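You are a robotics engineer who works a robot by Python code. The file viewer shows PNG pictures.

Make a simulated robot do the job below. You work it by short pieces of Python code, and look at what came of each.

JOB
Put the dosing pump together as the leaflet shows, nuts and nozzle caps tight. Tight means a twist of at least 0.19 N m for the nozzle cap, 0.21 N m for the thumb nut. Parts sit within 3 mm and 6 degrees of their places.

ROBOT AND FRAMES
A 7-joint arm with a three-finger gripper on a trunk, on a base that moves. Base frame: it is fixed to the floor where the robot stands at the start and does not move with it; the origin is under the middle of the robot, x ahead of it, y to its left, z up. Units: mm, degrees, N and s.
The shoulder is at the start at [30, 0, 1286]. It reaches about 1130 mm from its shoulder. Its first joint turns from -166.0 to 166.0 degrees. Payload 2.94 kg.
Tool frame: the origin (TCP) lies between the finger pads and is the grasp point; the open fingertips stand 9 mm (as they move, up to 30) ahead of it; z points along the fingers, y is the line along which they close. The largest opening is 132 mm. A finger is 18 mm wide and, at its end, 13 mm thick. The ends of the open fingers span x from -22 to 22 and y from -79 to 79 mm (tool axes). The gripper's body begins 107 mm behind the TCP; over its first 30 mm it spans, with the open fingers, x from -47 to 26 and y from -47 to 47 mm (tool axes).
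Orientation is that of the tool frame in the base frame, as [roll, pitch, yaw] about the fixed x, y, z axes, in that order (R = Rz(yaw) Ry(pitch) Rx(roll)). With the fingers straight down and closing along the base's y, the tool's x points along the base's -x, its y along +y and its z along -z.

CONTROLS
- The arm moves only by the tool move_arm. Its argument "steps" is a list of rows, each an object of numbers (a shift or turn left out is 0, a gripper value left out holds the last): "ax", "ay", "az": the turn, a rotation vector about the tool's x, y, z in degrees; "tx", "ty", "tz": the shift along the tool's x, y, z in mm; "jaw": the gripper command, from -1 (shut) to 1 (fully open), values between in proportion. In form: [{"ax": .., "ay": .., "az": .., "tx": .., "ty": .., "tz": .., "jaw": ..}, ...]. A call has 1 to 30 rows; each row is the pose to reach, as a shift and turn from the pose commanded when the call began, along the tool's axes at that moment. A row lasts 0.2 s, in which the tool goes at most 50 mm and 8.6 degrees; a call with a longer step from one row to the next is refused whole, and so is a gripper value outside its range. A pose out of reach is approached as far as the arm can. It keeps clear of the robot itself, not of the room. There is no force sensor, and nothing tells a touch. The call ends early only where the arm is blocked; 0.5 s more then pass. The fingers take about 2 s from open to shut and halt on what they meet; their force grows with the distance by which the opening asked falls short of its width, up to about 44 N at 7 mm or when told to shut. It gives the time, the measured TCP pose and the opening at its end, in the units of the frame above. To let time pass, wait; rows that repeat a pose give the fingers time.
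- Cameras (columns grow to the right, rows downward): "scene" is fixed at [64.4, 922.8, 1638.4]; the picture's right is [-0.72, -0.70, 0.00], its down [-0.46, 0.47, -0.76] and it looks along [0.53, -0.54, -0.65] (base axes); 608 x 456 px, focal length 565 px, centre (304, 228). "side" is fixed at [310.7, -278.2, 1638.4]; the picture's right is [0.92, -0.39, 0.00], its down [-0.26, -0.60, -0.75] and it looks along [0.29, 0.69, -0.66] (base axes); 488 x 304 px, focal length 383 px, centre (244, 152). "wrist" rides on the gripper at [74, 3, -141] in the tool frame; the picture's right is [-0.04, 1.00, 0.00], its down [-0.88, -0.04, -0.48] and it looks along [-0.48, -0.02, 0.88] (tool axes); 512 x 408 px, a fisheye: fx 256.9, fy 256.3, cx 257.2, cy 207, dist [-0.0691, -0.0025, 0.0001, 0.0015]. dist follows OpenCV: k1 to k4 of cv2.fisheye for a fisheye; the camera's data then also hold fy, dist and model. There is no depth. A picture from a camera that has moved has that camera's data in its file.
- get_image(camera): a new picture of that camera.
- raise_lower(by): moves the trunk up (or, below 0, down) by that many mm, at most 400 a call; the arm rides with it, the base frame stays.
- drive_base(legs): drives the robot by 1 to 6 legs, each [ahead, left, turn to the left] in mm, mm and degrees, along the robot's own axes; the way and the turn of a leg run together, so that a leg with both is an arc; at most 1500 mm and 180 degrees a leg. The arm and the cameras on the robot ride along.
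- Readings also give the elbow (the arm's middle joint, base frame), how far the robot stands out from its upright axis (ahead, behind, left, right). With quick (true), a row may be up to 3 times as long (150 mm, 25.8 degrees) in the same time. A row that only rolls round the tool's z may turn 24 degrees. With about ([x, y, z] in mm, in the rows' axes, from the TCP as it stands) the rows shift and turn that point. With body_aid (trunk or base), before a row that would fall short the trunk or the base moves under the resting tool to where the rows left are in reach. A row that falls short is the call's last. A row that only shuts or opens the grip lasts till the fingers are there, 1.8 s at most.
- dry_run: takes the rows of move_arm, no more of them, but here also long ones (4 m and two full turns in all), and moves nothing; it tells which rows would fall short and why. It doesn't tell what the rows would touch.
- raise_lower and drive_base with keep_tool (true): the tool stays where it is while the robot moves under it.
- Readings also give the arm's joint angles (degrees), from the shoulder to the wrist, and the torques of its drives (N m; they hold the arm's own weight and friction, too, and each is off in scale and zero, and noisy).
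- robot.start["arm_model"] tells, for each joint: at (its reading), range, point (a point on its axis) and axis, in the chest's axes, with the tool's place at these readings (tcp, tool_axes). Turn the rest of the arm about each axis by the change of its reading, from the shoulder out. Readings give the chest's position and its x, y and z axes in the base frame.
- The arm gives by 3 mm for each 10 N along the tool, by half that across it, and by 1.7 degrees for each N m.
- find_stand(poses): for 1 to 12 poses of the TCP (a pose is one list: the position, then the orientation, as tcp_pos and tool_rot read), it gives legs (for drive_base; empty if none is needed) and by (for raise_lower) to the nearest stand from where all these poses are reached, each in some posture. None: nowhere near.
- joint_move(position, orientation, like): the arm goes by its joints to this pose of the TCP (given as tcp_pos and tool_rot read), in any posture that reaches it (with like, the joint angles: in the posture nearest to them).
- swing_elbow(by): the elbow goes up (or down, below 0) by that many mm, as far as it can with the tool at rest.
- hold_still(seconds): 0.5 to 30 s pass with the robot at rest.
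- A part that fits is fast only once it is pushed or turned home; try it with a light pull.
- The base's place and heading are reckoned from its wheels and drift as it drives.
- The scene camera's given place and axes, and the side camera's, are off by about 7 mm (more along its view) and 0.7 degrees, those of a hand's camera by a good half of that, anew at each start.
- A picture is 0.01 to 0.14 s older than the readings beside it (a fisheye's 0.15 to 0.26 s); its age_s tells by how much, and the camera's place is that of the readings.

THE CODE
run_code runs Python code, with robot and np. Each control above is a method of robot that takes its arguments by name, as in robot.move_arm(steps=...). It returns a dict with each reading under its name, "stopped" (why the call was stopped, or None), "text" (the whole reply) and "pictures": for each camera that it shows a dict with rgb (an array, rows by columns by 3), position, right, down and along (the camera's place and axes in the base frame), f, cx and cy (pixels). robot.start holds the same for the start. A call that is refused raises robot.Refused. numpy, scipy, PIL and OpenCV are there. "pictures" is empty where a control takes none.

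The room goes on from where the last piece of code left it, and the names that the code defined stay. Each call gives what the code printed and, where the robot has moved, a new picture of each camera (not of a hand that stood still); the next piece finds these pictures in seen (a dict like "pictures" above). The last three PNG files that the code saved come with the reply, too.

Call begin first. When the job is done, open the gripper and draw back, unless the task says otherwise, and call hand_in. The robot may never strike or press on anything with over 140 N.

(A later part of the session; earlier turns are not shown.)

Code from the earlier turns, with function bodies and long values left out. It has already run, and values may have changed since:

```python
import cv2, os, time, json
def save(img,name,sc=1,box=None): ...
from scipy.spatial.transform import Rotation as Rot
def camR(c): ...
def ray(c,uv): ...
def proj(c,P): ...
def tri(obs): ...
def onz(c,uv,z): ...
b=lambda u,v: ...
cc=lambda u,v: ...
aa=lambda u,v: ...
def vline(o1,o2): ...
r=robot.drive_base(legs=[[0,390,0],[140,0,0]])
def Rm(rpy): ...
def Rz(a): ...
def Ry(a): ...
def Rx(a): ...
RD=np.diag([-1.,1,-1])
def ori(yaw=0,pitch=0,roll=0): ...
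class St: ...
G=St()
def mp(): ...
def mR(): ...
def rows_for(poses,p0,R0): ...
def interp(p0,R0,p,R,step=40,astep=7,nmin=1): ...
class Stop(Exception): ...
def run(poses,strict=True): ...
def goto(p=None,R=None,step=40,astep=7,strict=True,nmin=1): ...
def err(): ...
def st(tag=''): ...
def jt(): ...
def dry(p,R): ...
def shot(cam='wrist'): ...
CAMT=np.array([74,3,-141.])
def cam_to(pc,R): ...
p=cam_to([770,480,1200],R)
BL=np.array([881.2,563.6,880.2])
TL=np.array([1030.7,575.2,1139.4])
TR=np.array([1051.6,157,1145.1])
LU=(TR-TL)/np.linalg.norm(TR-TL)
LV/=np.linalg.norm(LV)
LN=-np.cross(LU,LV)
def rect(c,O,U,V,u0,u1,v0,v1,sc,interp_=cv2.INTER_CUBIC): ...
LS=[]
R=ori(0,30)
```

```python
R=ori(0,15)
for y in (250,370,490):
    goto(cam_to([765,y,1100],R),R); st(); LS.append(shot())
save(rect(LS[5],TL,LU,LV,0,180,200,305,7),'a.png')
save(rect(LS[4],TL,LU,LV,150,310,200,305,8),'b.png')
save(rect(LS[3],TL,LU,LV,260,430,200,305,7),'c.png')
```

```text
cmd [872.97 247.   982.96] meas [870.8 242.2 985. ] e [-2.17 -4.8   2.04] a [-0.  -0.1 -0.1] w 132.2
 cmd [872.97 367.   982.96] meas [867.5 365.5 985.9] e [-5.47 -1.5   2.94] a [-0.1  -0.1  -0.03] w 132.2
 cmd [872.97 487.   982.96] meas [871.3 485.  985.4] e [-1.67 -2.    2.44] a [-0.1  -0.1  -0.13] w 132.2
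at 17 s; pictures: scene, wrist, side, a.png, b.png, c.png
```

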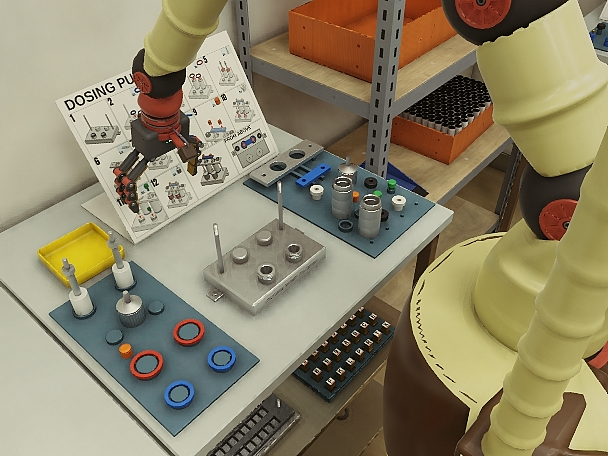

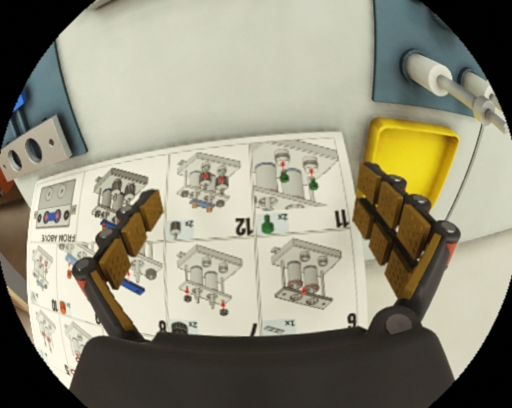

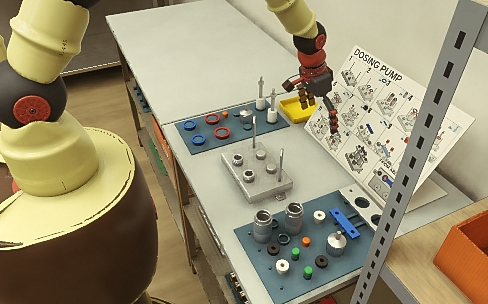

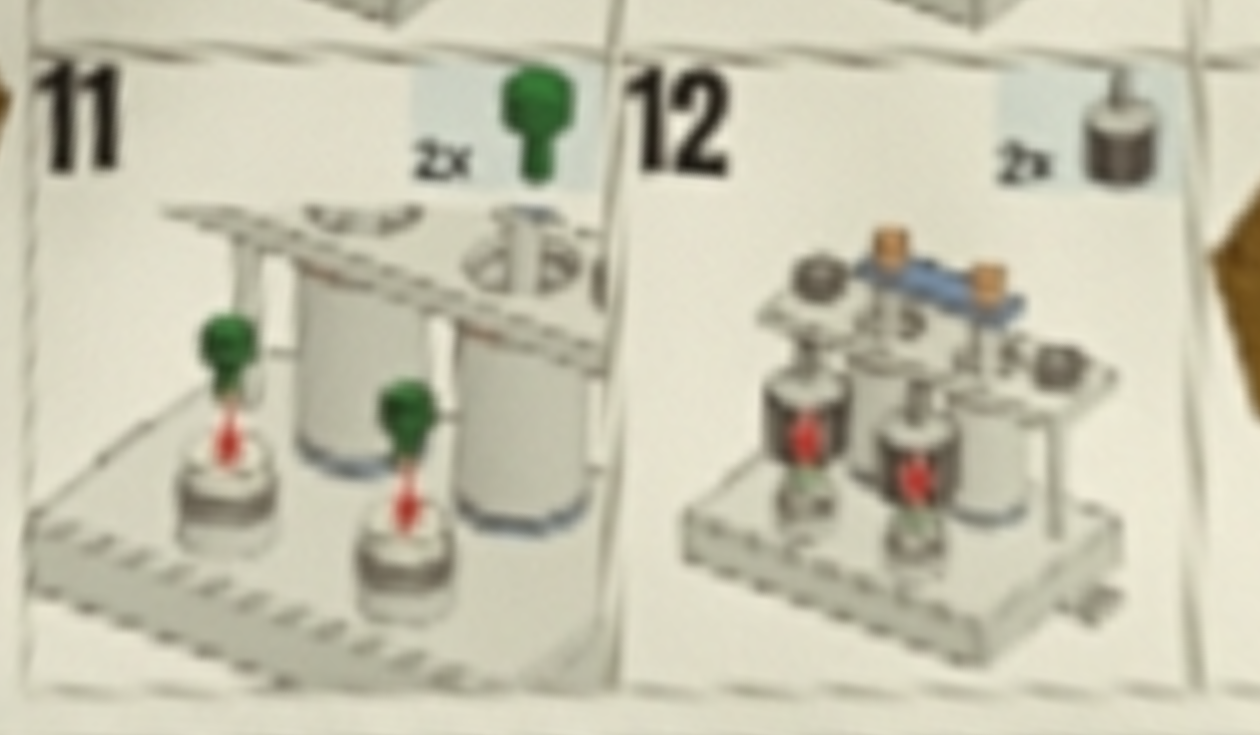

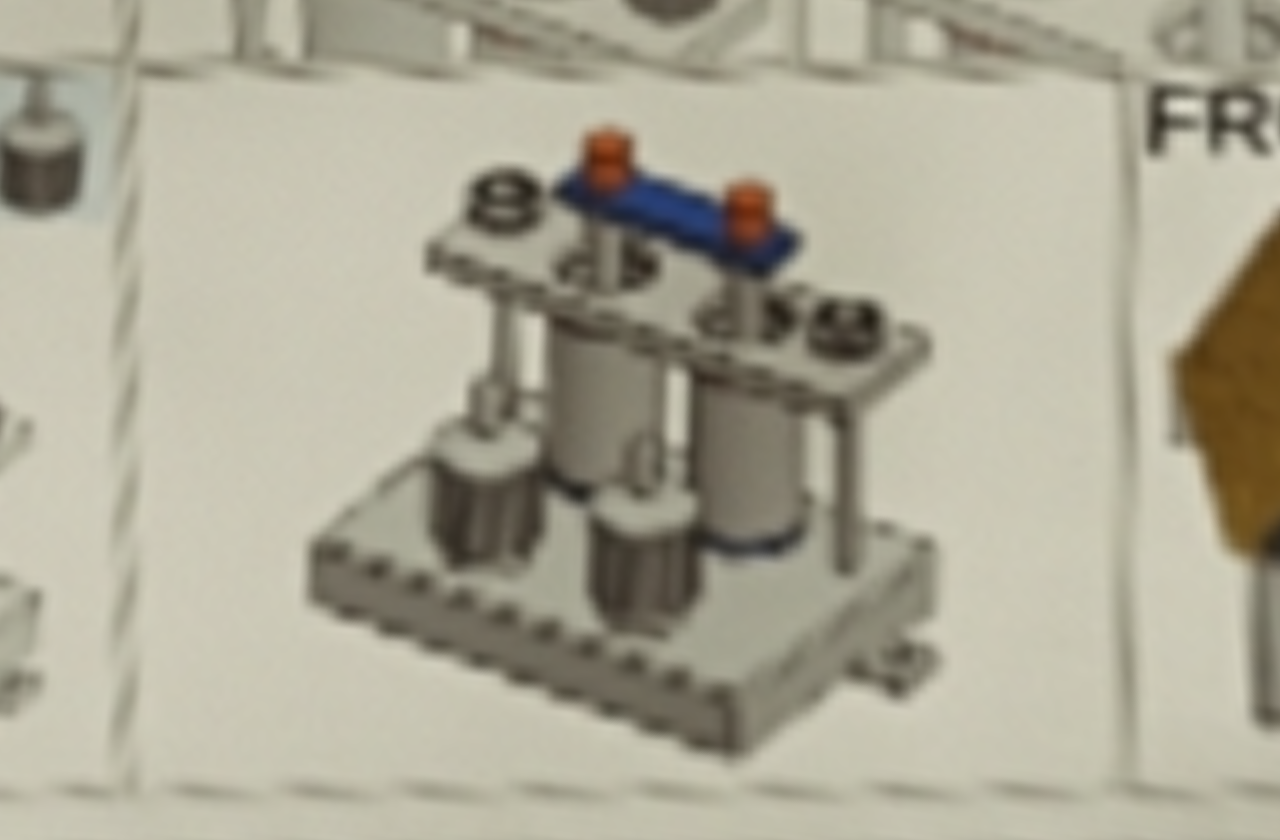

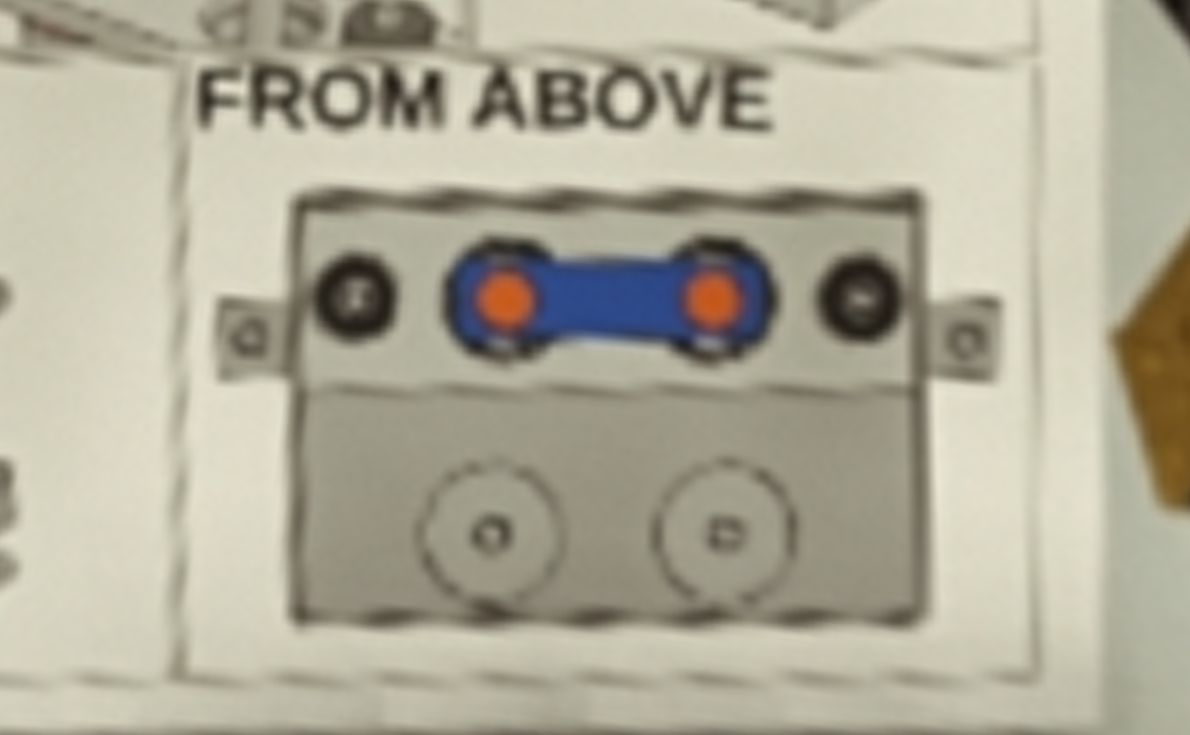

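```python
def hold(t=0.5):
    G.last=robot.hold_still(seconds=t); return G.last
goto([800,487,1100],ori(0,10)); st()
goto([680,430,1090],ori(0,0)); st(); hold(); st(); hold(1); st(); jt()
for d in ([20,0,0],[-20,0,0],[0,20,0],[0,-20,0],[0,0,20],[0,0,-20]):
    goto(np.array([680,430,1090])+d); goto([680,430,1090]); st(str(d)); hold(); st('   held')
```

```text
cmd [ 800.  487. 1100.] meas [ 795.5  484.4 1103.4] e [-4.5 -2.6  3.4] a [-0.1  -0.1  -0.02] w 132.2
 cmd [ 680.  430. 1090.] meas [ 675.2  427.5 1094.6] e [-4.8 -2.5  4.6] a [ 0.  -0.1  0.1] w 132.2
 cmd [ 680.  430. 1090.] meas [ 675.1  427.6 1094.7] e [-4.9 -2.4  4.7] a [ 0.  -0.1  0.1] w 132.2
 cmd [ 680.  430. 1090.] meas [ 675.3  427.6 1094.7] e [-4.7 -2.4  4.7] a [ 0.  -0.1  0.1] w 132.2
q [-3.7, 10.7, 27.4, 103.4, 0.1, 38.2, 3.9] tau [1.23, -29.75, -20.2, -11.03, 0.13, -0.06, -0.32] trunk [-357.0, 183.0]
[20, 0, 0] cmd [ 680.  430. 1090.] meas [ 677.1  428.2 1094.6] e [-2.9 -1.8  4.6] a [ 0.  -0.1  0.1] w 132.2
   held cmd [ 680.  430. 1090.] meas [ 676.   426.5 1095.7] e [-4.  -3.5  5.7] a [ 0.  -0.1  0.1] w 132.2
[-20, 0, 0] cmd [ 680.  430. 1090.] meas [ 676.7  427.2 1093.8] e [-3.3 -2.8  3.8] a [0.  0.  0.1] w 132.2
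   held cmd [ 680.  430. 1090.] meas [ 677.3  427.3 1093.2] e [-2.7 -2.7  3.2] a [0.  0.  0.1] w 132.2
[0, 20, 0] cmd [ 680.  430. 1090.] meas [ 677.1  429.4 1092.7] e [-2.9 -0.6  2.7] a [ 0.1 -0.1  0.1] w 132.2
   held cmd [ 680.  430. 1090.] meas [ 677.1  427.  1093.1] e [-2.9 -3.   3.1] a [ 0.1 -0.1  0.1] w 132.2
[0, -20, 0] cmd [ 680.  430. 1090.] meas [ 676.5  426.4 1093.8] e [-3.5 -3.6  3.8] a [ 0.  -0.1  0.1] w 132.2
   held cmd [ 680.  430. 1090.] meas [ 676.8  426.1 1092.8] e [-3.2 -3.9  2.8] a [ 0.  -0.1  0.1] w 132.2
[0, 0, 20] cmd [ 680.  430. 1090.] meas [ 679.6  428.5 1091.5] e [-0.4 -1.5  1.5] a [ 0.  -0.1  0.1] w 132.2
   held cmd [ 680.  430. 1090.] meas [ 679.8  428.5 1091.5] e [-0.2 -1.5  1.5] a [ 0.  -0.1  0.1] w 132.2
[0, 0, -20] cmd [ 680.  430. 1090.] meas [ 677.7  427.3 1094.3] e [-2.3 -2.7  4.3] a [ 0.1 -0.2  0.1] w 132.2
   held cmd [ 680.  430. 1090.] meas [ 677.9  429.  1093.5] e [-2.1 -1.   3.5] a [ 0.  -0.1  0.1] w 132.2
at 36 s; pictures: scene, wrist, side
```

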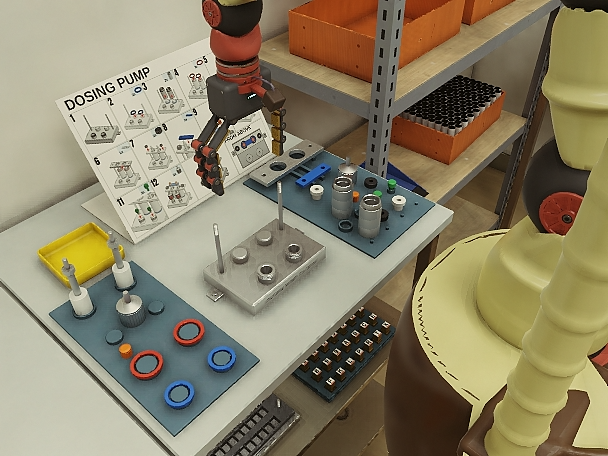

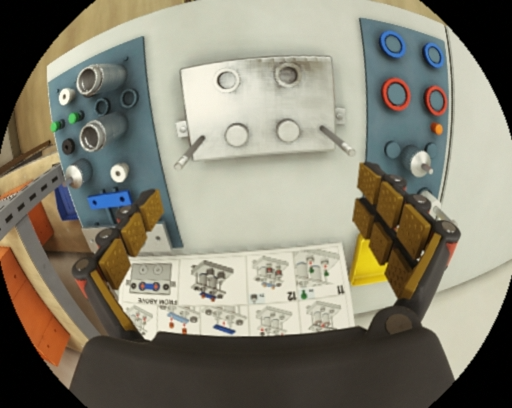

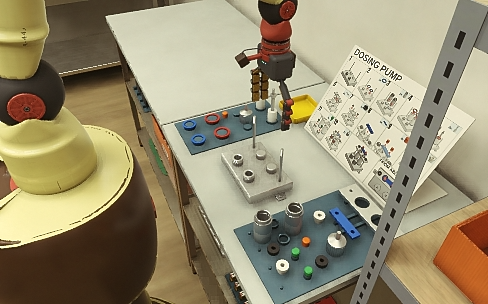

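```python
def gray(c): return cv2.cvtColor(c['rgb'],cv2.COLOR_RGB2GRAY).astype(np.float32)
def ecc(c0,c1,box,mode=cv2.MOTION_EUCLIDEAN):
    g0,g1=gray(c0),gray(c1); x0,y0,x1,y1=box
    W=np.array([[1,0,x0],[0,1,y0]],np.float32)
    cc_,W=cv2.findTransformECC(g0[y0:y1,x0:x1],g1,W,mode,(3,100,1e-6),None,3)
    ctr=np.array([(x1-x0)/2,(y1-y0)/2,1]); return W@ctr-np.array([(x0+x1)/2,(y0+y1)/2])
c0=shot(); REP=[]
for d in ([0,0,0],[20,0,0],[-20,0,0],[0,20,0],[0,-20,0],[0,0,20],[0,0,-20],[20,0,0],[0,0,20]):
    goto(np.array([680,430,1090])+d); goto([680,430,1090]); c1=shot(); e1=err()[0]; hold(); c=shot(); REP.append(c)
    print(d,'now',ecc(c0,c1,(170,45,350,170)),'held: base',ecc(c0,c,(170,45,350,170)),'leaf',ecc(c0,c,(170,240,340,325)),'L',ecc(c0,c,(365,20,450,140)),'R',ecc(c0,c,(60,50,150,180)),'e',e1,err()[0],c['position']-c['tp'], G.last['trunk travel left (down, up)'][0])
```

```text
[0, 0, 0] now [0.35 0.4 ] held: base [0.35 0.39] leaf [ 0.29 -0.05] L [0.05 0.36] R [0.43 0.24] e [-2.2 -1.3  3.8] [-2.1 -1.3  3.7] [-73.6   2.5 139. ] -357.0
[20, 0, 0] now [0.22 0.94] held: base [0.22 0.2 ] leaf [0.24 0.04] L [0.15 0.24] R [0.14 0.22] e [-0.3 -2.4  2.9] [-0.7 -2.6  3.4] [-74.5   3.1 139.3] -357.0
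[-20, 0, 0] now [-0.38  0.98] held: base [-0.36  1.53] leaf [-0.21  1.22] L [0.22 0.98] R [-0.5   1.38] e [-2.8 -1.6  1.5] [-2.5 -1.5  1.2] [-73.1   4.1 140.4] -357.0
[0, 20, 0] now [1.6  1.51] held: base [0.77 1.65] leaf [0.6  0.97] L [0.6  1.36] R [0.47 1.26] e [-4.4 -2.5  1.8] [-4.3 -2.4  1.7] [-72.4   1.4 141. ] -357.0
[0, -20, 0] now [0.56 0.07] held: base [1.06 0.05] leaf [ 0.81 -0.37] L [0.33 0.27] R [ 0.95 -0.17] e [-1.  -3.5  2.5] [-0.6 -3.4  3.6] [-74.2   3.5 140.1] -357.0
[0, 0, 20] now [0.24 0.35] held: base [0.3  0.56] leaf [ 0.25 -0.02] L [-0.1   0.47] R [0.5  0.35] e [-2.  -2.7  3.1] [-1.5 -2.6  2.7] [-73.9   3.9 140.5] -357.0
[0, 0, -20] now [-0.36 -0.36] held: base [ 0.04 -0.49] leaf [ 0.02 -0.35] L [-0.04 -0.3 ] R [ 0.09 -0.44] e [-2.2 -2.   2.8] [-0.3 -1.6  2.9] [-73.7   3.8 141. ] -357.0
[20, 0, 0] now [0.1  0.74] held: base [0.25 0.87] leaf [ 0.16 -0.2 ] L [-0.4   0.66] R [0.72 0.52] e [-2.9 -2.4  3.5] [-3.  -2.7  3.8] [-72.7   3.6 141.6] -357.0
[0, 0, 20] now [-0.23  2.81] held: base [0.17 2.51] leaf [0.21 1.18] L [0.08 1.74] R [0.27 1.98] e [-3.3 -1.6  0.9] [-3.5 -2.4  1.4] [-74.2   4.9 140.6] -357.0
at 55 s; pictures: scene, wrist, side
```

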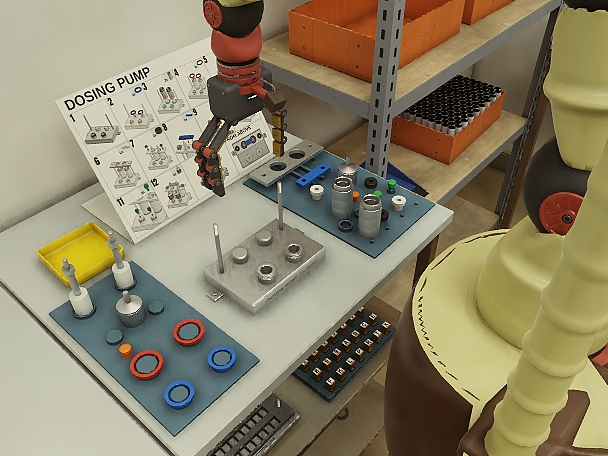

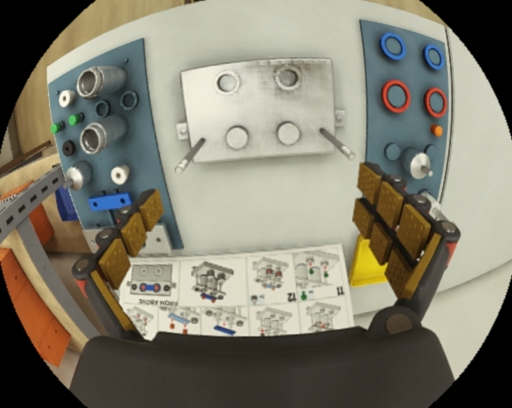

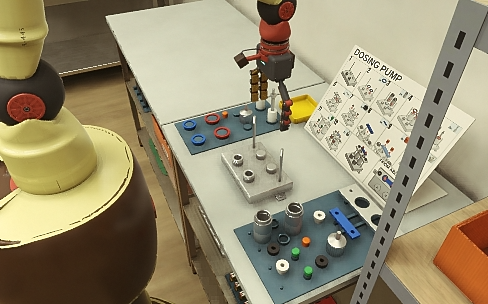

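```python
c0=shot(); B=(170,45,350,170)
def rep(tag):
    c=shot(); print(tag,'base',ecc(c0,c,B),'leaf',ecc(c0,c,(170,240,340,325)),'e',err()[0],'t',G.last['clock'],G.last['joint angles'],G.last['chest position'])
for i in range(3): rep('shot')
for i in range(6): hold(0.5); rep('hold')
for i in range(2): hold(3); rep('hold3')
for i in range(4): goto(G.p); rep('null')
for i in range(6): goto(G.p+[0,0.5,0]); rep('y+.5')
for i in range(6): goto(G.p+[0.5,0,0]); rep('x+.5')
```

```text
shot base [-0.01 -0.  ] leaf [ 0.02 -0.01] e [-3.5 -2.4  1.4] t 54.7 [-3.8, 10.4, 28.6, 102.5, 0.1, 38.2, 3.9] [145.9, 394.0, 1292.4]
shot base [0.01 0.01] leaf [ 0.02 -0.01] e [-3.5 -2.4  1.4] t 54.7 [-3.8, 10.4, 28.6, 102.5, 0.1, 38.2, 3.9] [145.9, 394.0, 1292.4]
shot base [-0. -0.] leaf [ 0.02 -0.01] e [-3.5 -2.4  1.4] t 54.7 [-3.8, 10.4, 28.6, 102.5, 0.1, 38.2, 3.9] [145.9, 394.0, 1292.4]
hold base [-0.11 -0.26] leaf [-0.09 -0.05] e [-3.7 -2.4  1.7] t 55.2 [-3.8, 10.3, 28.6, 102.5, 0.1, 38.2, 3.9] [145.8, 393.9, 1292.4]
hold base [-0.14 -0.32] leaf [-0.09 -0.  ] e [-3.7 -2.4  1.6] t 55.7 [-3.8, 10.3, 28.6, 102.5, 0.1, 38.2, 3.9] [145.9, 393.9, 1292.4]
hold base [-0.17 -0.32] leaf [-0.1  -0.03] e [-3.6 -2.4  1.7] t 56.2 [-3.8, 10.3, 28.6, 102.5, 0.1, 38.2, 3.9] [145.9, 393.9, 1292.4]
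hold base [-0.16 -0.32] leaf [-0.08 -0.03] e [-3.6 -2.4  1.7] t 56.8 [-3.8, 10.3, 28.6, 102.5, 0.1, 38.2, 3.9] [145.9, 393.9, 1292.4]
hold base [-0.16 -0.33] leaf [-0.08 -0.03] e [-3.6 -2.4  1.7] t 57.3 [-3.8, 10.3, 28.6, 102.5, 0.1, 38.2, 3.9] [145.9, 393.9, 1292.4]
hold base [-0.16 -0.32] leaf [-0.1  -0.03] e [-3.6 -2.4  1.7] t 57.8 [-3.8, 10.3, 28.6, 102.5, 0.1, 38.2, 3.9] [145.9, 393.9, 1292.4]
hold3 base [-0.16 -0.32] leaf [-0.08 -0.03] e [-3.6 -2.4  1.7] t 60.8 [-3.8, 10.3, 28.6, 102.5, 0.1, 38.2, 3.9] [145.9, 393.9, 1292.4]
hold3 base [-0.16 -0.31] leaf [-0.08 -0.02] e [-3.6 -2.4  1.7] t 63.8 [-3.8, 10.3, 28.6, 102.5, 0.1, 38.2, 3.9] [145.9, 393.9, 1292.4]
null base [-0.16 -0.32] leaf [-0.1  -0.02] e [-3.6 -2.4  1.7] t 64.0 [-3.8, 10.3, 28.6, 102.5, 0.1, 38.2, 3.9] [145.9, 393.9, 1292.4]
null base [-0.15 -0.32] leaf [-0.08 -0.02] e [-3.6 -2.4  1.7] t 64.3 [-3.8, 10.3, 28.6, 102.5, 0.1, 38.2, 3.9] [145.9, 393.9, 1292.4]
null base [-0.16 -0.32] leaf [-0.08 -0.03] e [-3.6 -2.4  1.7] t 64.6 [-3.8, 10.3, 28.6, 102.5, 0.1, 38.2, 3.9] [145.9, 393.9, 1292.4]
null base [-0.16 -0.31] leaf [-0.08 -0.02] e [-3.6 -2.4  1.7] t 64.9 [-3.8, 10.3, 28.6, 102.5, 0.1, 38.2, 3.9] [145.9, 393.9, 1292.4]
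y+.5 base [-0.16 -0.31] leaf [-0.08 -0.02] e [-3.6 -2.9  1.7] t 65.2 [-3.8, 10.3, 28.6, 102.5, 0.1, 38.2, 3.9] [145.9, 393.9, 1292.4]
y+.5 base [-0.16 -0.32] leaf [-0.1  -0.03] e [-2.2 -1.4  2.6] t 65.6 [-3.8, 10.4, 28.6, 102.5, 0.1, 38.3, 3.9] [145.9, 393.9, 1292.4]
y+.5 base [-0.49 -0.7 ] leaf [-0.37 -0.36] e [-1.8 -1.5  3. ] t 66.1 [-3.9, 10.4, 28.5, 102.4, 0.1, 38.3, 4.0] [145.9, 393.9, 1292.4]
y+.5 base [-0.81 -1.01] leaf [-0.64 -0.68] e [-1.7 -1.9  2.9] t 66.4 [-3.9, 10.4, 28.5, 102.4, 0.1, 38.3, 4.0] [145.9, 394.0, 1292.4]
y+.5 base [-0.77 -0.99] leaf [-0.62 -0.7 ] e [-1.7 -2.5  2.9] t 66.7 [-3.9, 10.4, 28.5, 102.4, 0.1, 38.3, 4.0] [145.9, 393.9, 1292.4]
y+.5 base [-0.76 -1.  ] leaf [-0.61 -0.71] e [-2.8 -2.4  3.1] t 67.1 [-4.0, 10.3, 28.5, 102.4, 0.1, 38.4, 4.1] [145.9, 393.9, 1292.4]
x+.5 base [-1.64 -0.86] leaf [-1.28 -0.78] e [-2.1 -4.2  4.2] t 67.6 [-4.0, 10.5, 28.4, 102.3, 0.1, 38.5, 4.1] [145.9, 393.9, 1292.4]
x+.5 base [-1.52 -1.65] leaf [-1.19 -1.35] e [-2.1 -3.7  4.7] t 68.2 [-4.0, 10.5, 28.4, 102.2, 0.1, 38.6, 4.1] [145.9, 393.9, 1292.4]
x+.5 base [-1.84 -2.06] leaf [-1.45 -1.67] e [-2.6 -3.7  4.6] t 68.5 [-4.0, 10.5, 28.4, 102.2, 0.1, 38.6, 4.1] [145.9, 394.0, 1292.4]
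x+.5 base [-1.81 -2.04] leaf [-1.43 -1.67] e [-3.3 -2.2  3.9] t 68.9 [-4.0, 10.6, 28.4, 102.1, 0.1, 38.5, 4.2] [145.8, 393.9, 1292.4]
x+.5 base [-2.25 -2.34] leaf [-1.71 -1.59] e [-1.9 -2.8  4.1] t 69.4 [-4.0, 10.7, 28.4, 102.0, 0.1, 38.6, 4.1] [145.8, 394.0, 1292.4]
x+.5 base [-2.06 -3.4 ] leaf [-1.55 -2.23] e [-2.3 -2.8  4. ] t 69.7 [-4.0, 10.7, 28.4, 102.0, 0.1, 38.6, 4.1] [146.0, 394.0, 1292.4]
at 70 s; pictures: scene, wrist, side
```

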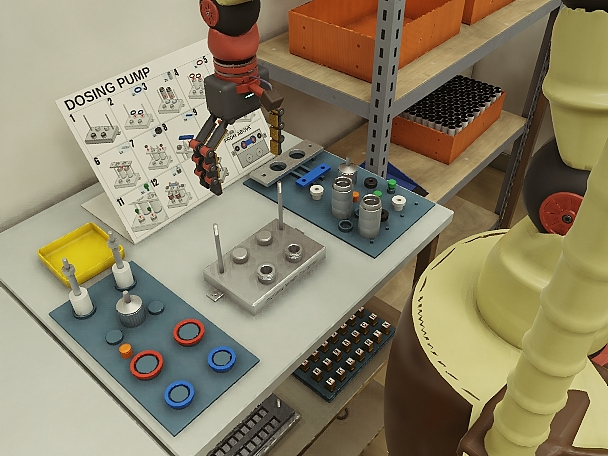

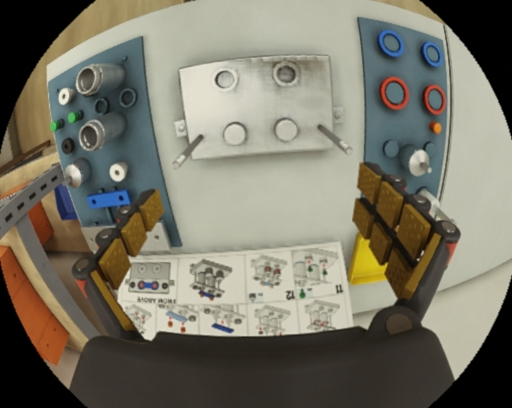

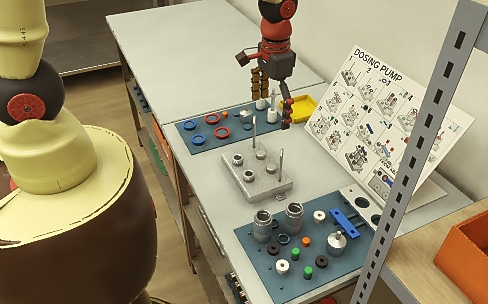

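```python
def look(): hold(1.0); return shot()
V=[]
for p,yaw,pit in [((680,430,1070),0,0),((600,430,1070),0,0),((660,430,1070),45,0),((680,430,1070),90,0),((680,430,1070),0,0),((660,430,1070),-45,0),((680,430,1070),-90,0),((770,430,1070),0,0),((770,430,970),0,0),((780,430,1070),0,-15),((640,430,1070),0,-25)]:
    goto(p,ori(yaw,pit)); V.append(look()); st(str(len(V)-1)); 
def mont(ims,n,name,sc=1):
    ims=list(ims)
    while len(ims)%n: ims.append(np.zeros_like(ims[0]))
    save(np.vstack([np.hstack(ims[i:i+n]) for i in range(0,len(ims),n)]),name,sc)
mont([v['rgb'] for v in V],4,'a.png')
save(V[8]['rgb'],'b.png',3)
save(V[10]['rgb'],'c.png',4,(110,90,410,310))
```

```text
0 cmd [ 680.  430. 1070.] meas [ 677.2  426.5 1072.9] e [-2.8 -3.5  2.9] a [0.  0.1 0. ] w 132.2
1 cmd [ 600.  430. 1070.] meas [ 596.1  427.2 1072.2] e [-3.9 -2.8  2.2] a [0.  0.1 0. ] w 132.2
2 cmd [ 660.  430. 1070.] meas [ 659.4  428.1 1074. ] e [-0.6 -1.9  4. ] a [ 0.07 -0.07 -0.1 ] w 132.2
3 cmd [ 680.  430. 1070.] meas [ 677.5  427.2 1071.9] e [-2.5 -2.8  1.9] a [-0.6 -0.1  0. ] w 132.2
4 cmd [ 680.  430. 1070.] meas [ 677.4  428.  1072.9] e [-2.6 -2.   2.9] a [-0.1  0.   0. ] w 132.2
5 cmd [ 660.  430. 1070.] meas [ 657.8  427.8 1073.8] e [-2.2 -2.2  3.8] a [-0.14 -0.14  0.1 ] w 132.2
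6 cmd [ 680.  430. 1070.] meas [ 677.2  427.9 1072.6] e [-2.8 -2.1  2.6] a [0.1 0.1 0.1] w 132.2
7 cmd [ 770.  430. 1070.] meas [ 768.6  427.  1071.9] e [-1.4 -3.   1.9] a [ 0.1 -0.2 -0.2] w 132.2
8 cmd [770. 430. 970.] meas [767.2 425.  971.2] e [-2.8 -5.   1.2] a [ 0.1 -0.1 -0.2] w 132.2
9 cmd [ 780.  430. 1070.] meas [ 777.9  424.5 1073.3] e [-2.1 -5.5  3.3] a [-0.1   0.1  -0.07] w 132.2
10 cmd [ 640.  430. 1070.] meas [ 637.6  424.6 1075.6] e [-2.4 -5.4  5.6] a [-0.09 -0.2  -0.16] w 132.2
at 102 s; pictures: scene, wrist, side, b.png, c.png
```

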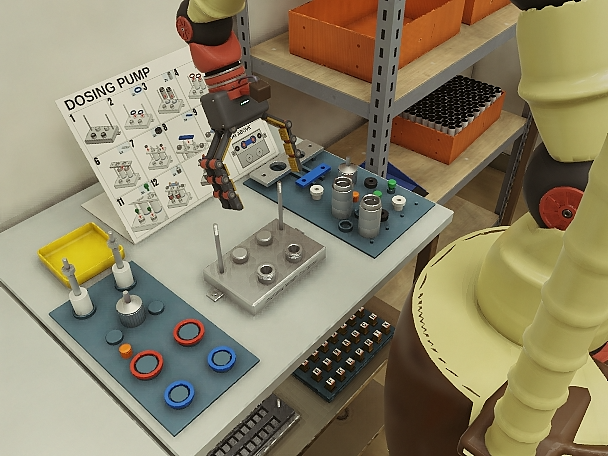

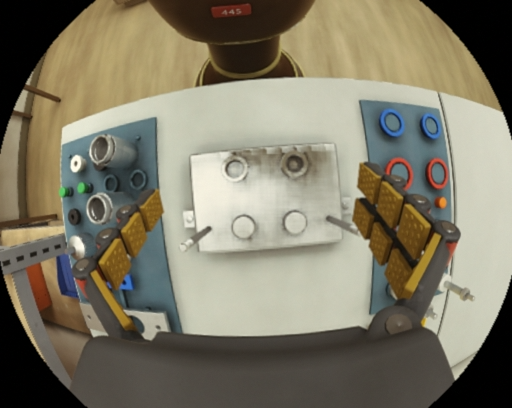

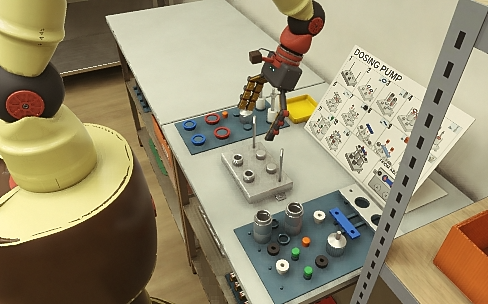

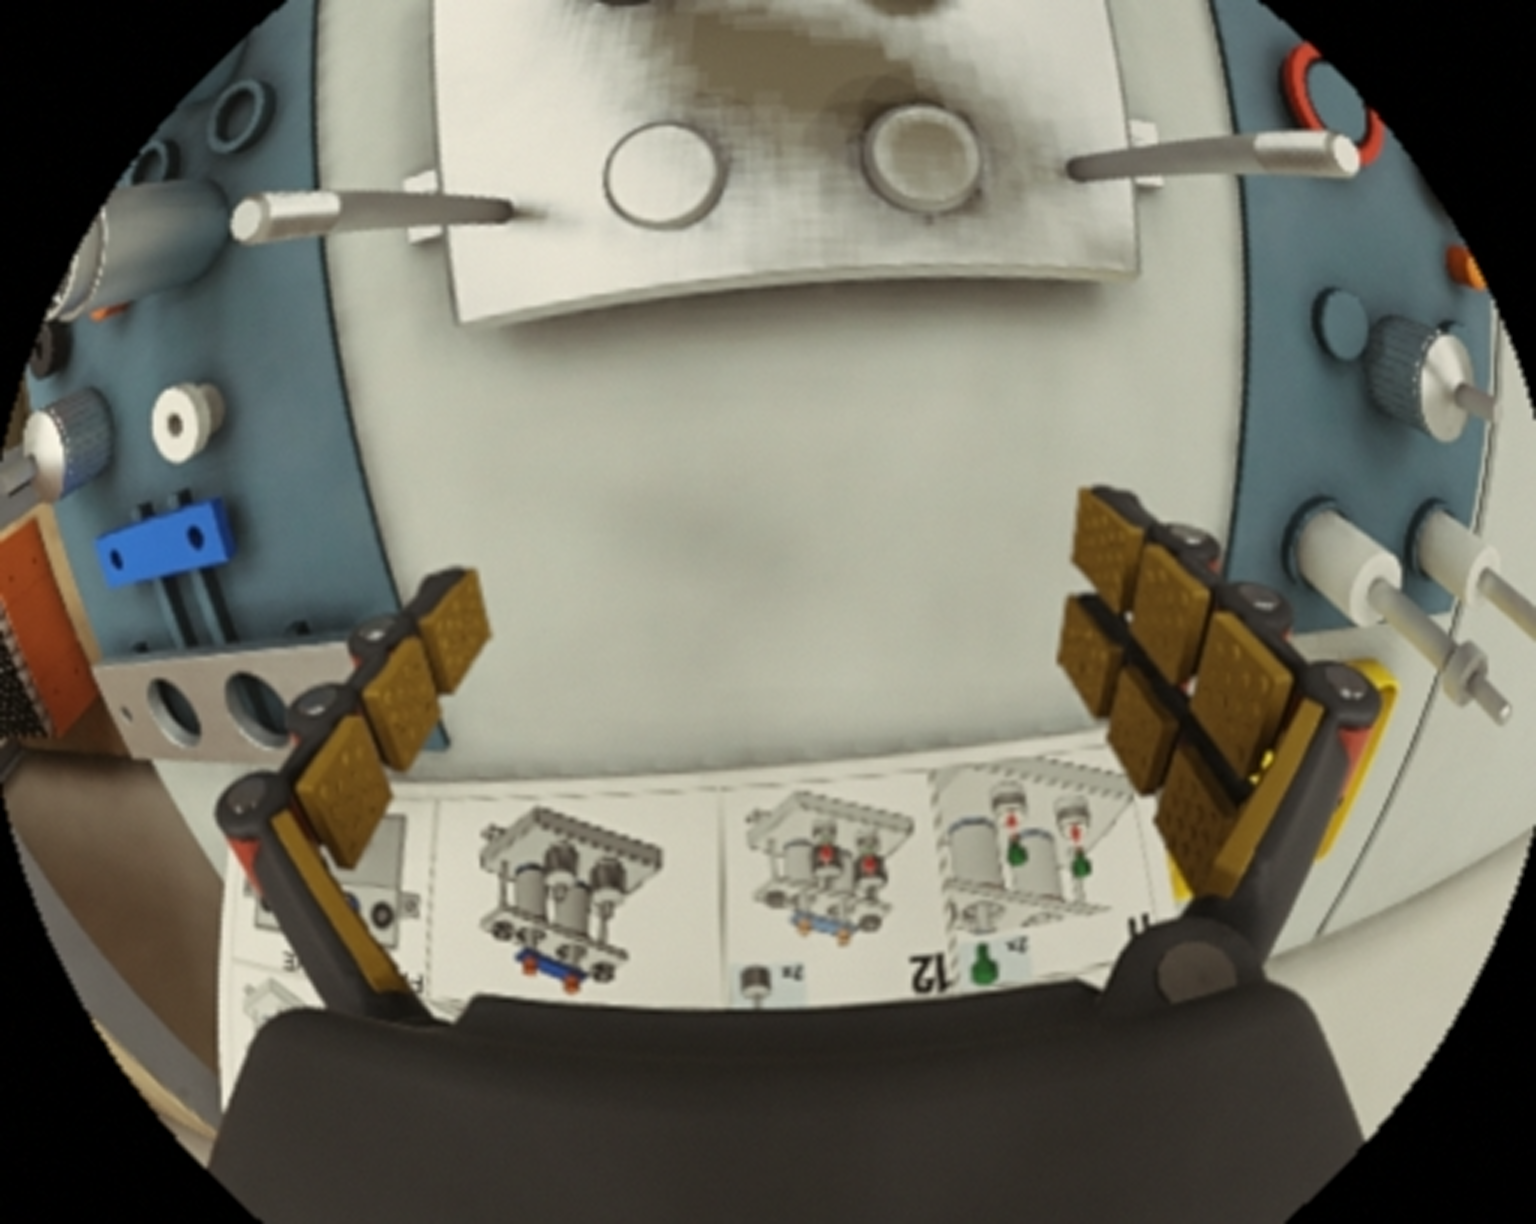

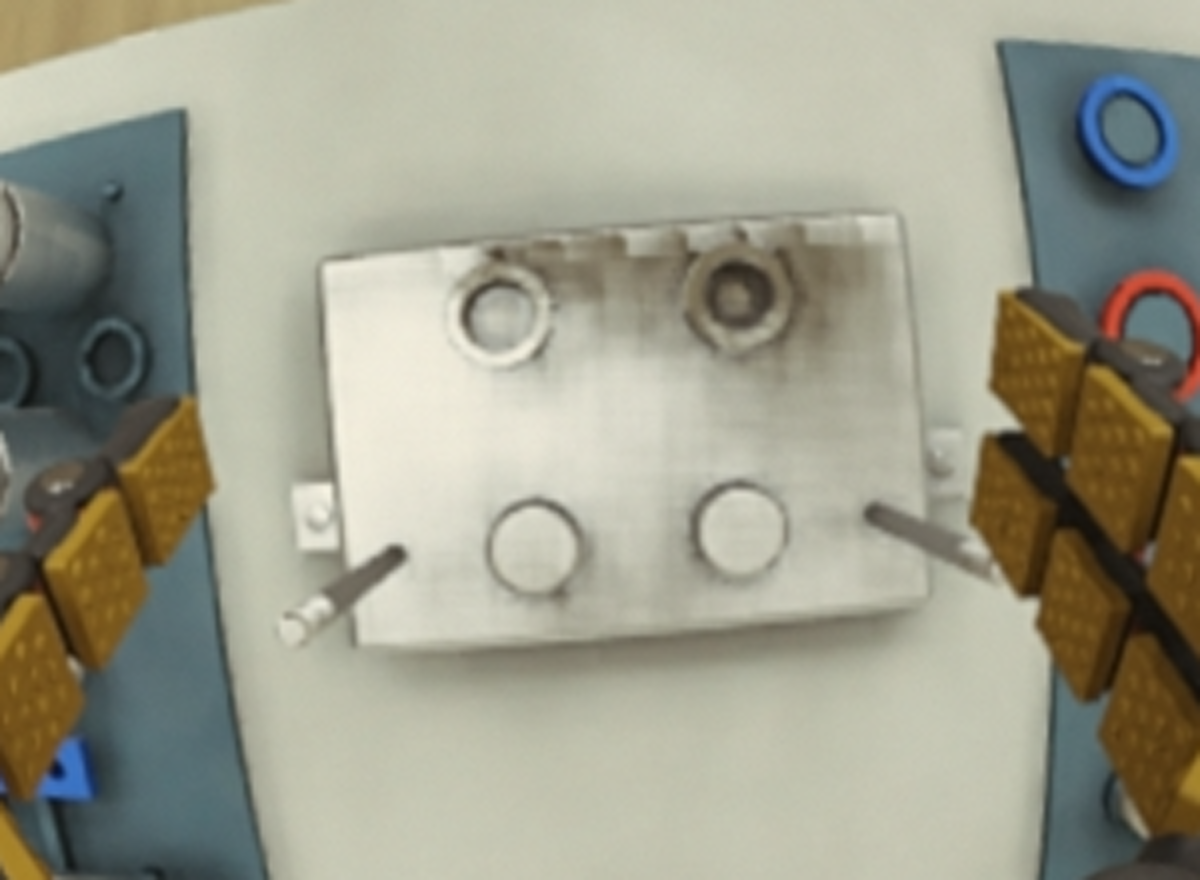

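```python
goto([680,430,1070],ori(0,0))
for p,yaw,pit in [((600,660,1060),0,0),((600,660,970),0,0),((690,670,1000),0,0),((700,660,1060),60,0),((700,660,1060),-60,0),((790,670,1060),0,0),((790,430,1070),0,0),((790,190,1040),0,0),((850,190,980),0,0),((740,190,1010),0,0),((660,190,1010),0,0),((580,190,1020),0,0),((680,200,1030),-50,0)]:
    goto(p,ori(yaw,pit)); V.append(look()); st(str(len(V)-1))
save(V[12]['rgb'],'a.png',4,(110,60,410,330))
save(V[13]['rgb'],'b.png',4,(110,10,410,335))
save(V[21]['rgb'],'c.png',4,(100,40,410,335))
```

```text
11 cmd [ 600.  660. 1060.] meas [ 599.   654.9 1061.6] e [-1.  -5.1  1.6] a [-0.2  0.  -0.2] w 132.2
12 cmd [600. 660. 970.] meas [598.2 656.3 970.5] e [-1.8 -3.7  0.5] a [-0.2  0.  -0.2] w 132.2
13 cmd [ 690.  670. 1000.] meas [ 688.4  666.3 1001. ] e [-1.6 -3.7  1. ] a [-0.2 -0.1 -0.2] w 132.2
14 cmd [ 700.  660. 1060.] meas [ 697.4  656.5 1061.1] e [-2.6 -3.5  1.1] a [-0.22  0.01 -0.2 ] w 132.2
15 cmd [ 700.  660. 1060.] meas [ 696.4  657.9 1063.7] e [-3.6 -2.1  3.7] a [-0.27  0.07 -0.  ] w 132.2
16 cmd [ 790.  670. 1060.] meas [ 787.2  667.2 1059. ] e [-2.8 -2.8 -1. ] a [-0.1  0.1 -0.2] w 132.2
17 cmd [ 790.  430. 1070.] meas [ 786.9  428.1 1071.4] e [-3.1 -1.9  1.4] a [-0.1  0.1 -0.2] w 132.2
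18 cmd [ 790.  190. 1040.] meas [ 785.   188.8 1043.2] e [-5.  -1.2  3.2] a [ 0.   0.1 -0.2] w 132.2
19 cmd [850. 190. 980.] meas [843.8 188.8 983.9] e [-6.2 -1.2  3.9] a [ 0.   0.1 -0.2] w 132.2
20 cmd [ 740.  190. 1010.] meas [ 737.9  190.4 1012.5] e [-2.1  0.4  2.5] a [-0.1  0.1 -0.3] w 132.2
21 cmd [ 660.  190. 1010.] meas [ 657.2  187.3 1011.8] e [-2.8 -2.7  1.8] a [ 0.   0.1 -0.2] w 132.2
22 cmd [ 580.  190. 1020.] meas [ 577.2  185.7 1023. ] e [-2.8 -4.3  3. ] a [ 0.   0.1 -0.2] w 132.2
23 cmd [ 680.  200. 1030.] meas [ 679.2  197.9 1033.3] e [-0.8 -2.1  3.3] a [-0.21  0.09 -0.1 ] w 132.2
at 141 s; pictures: scene, wrist, side, a.png, b.png, c.png
```

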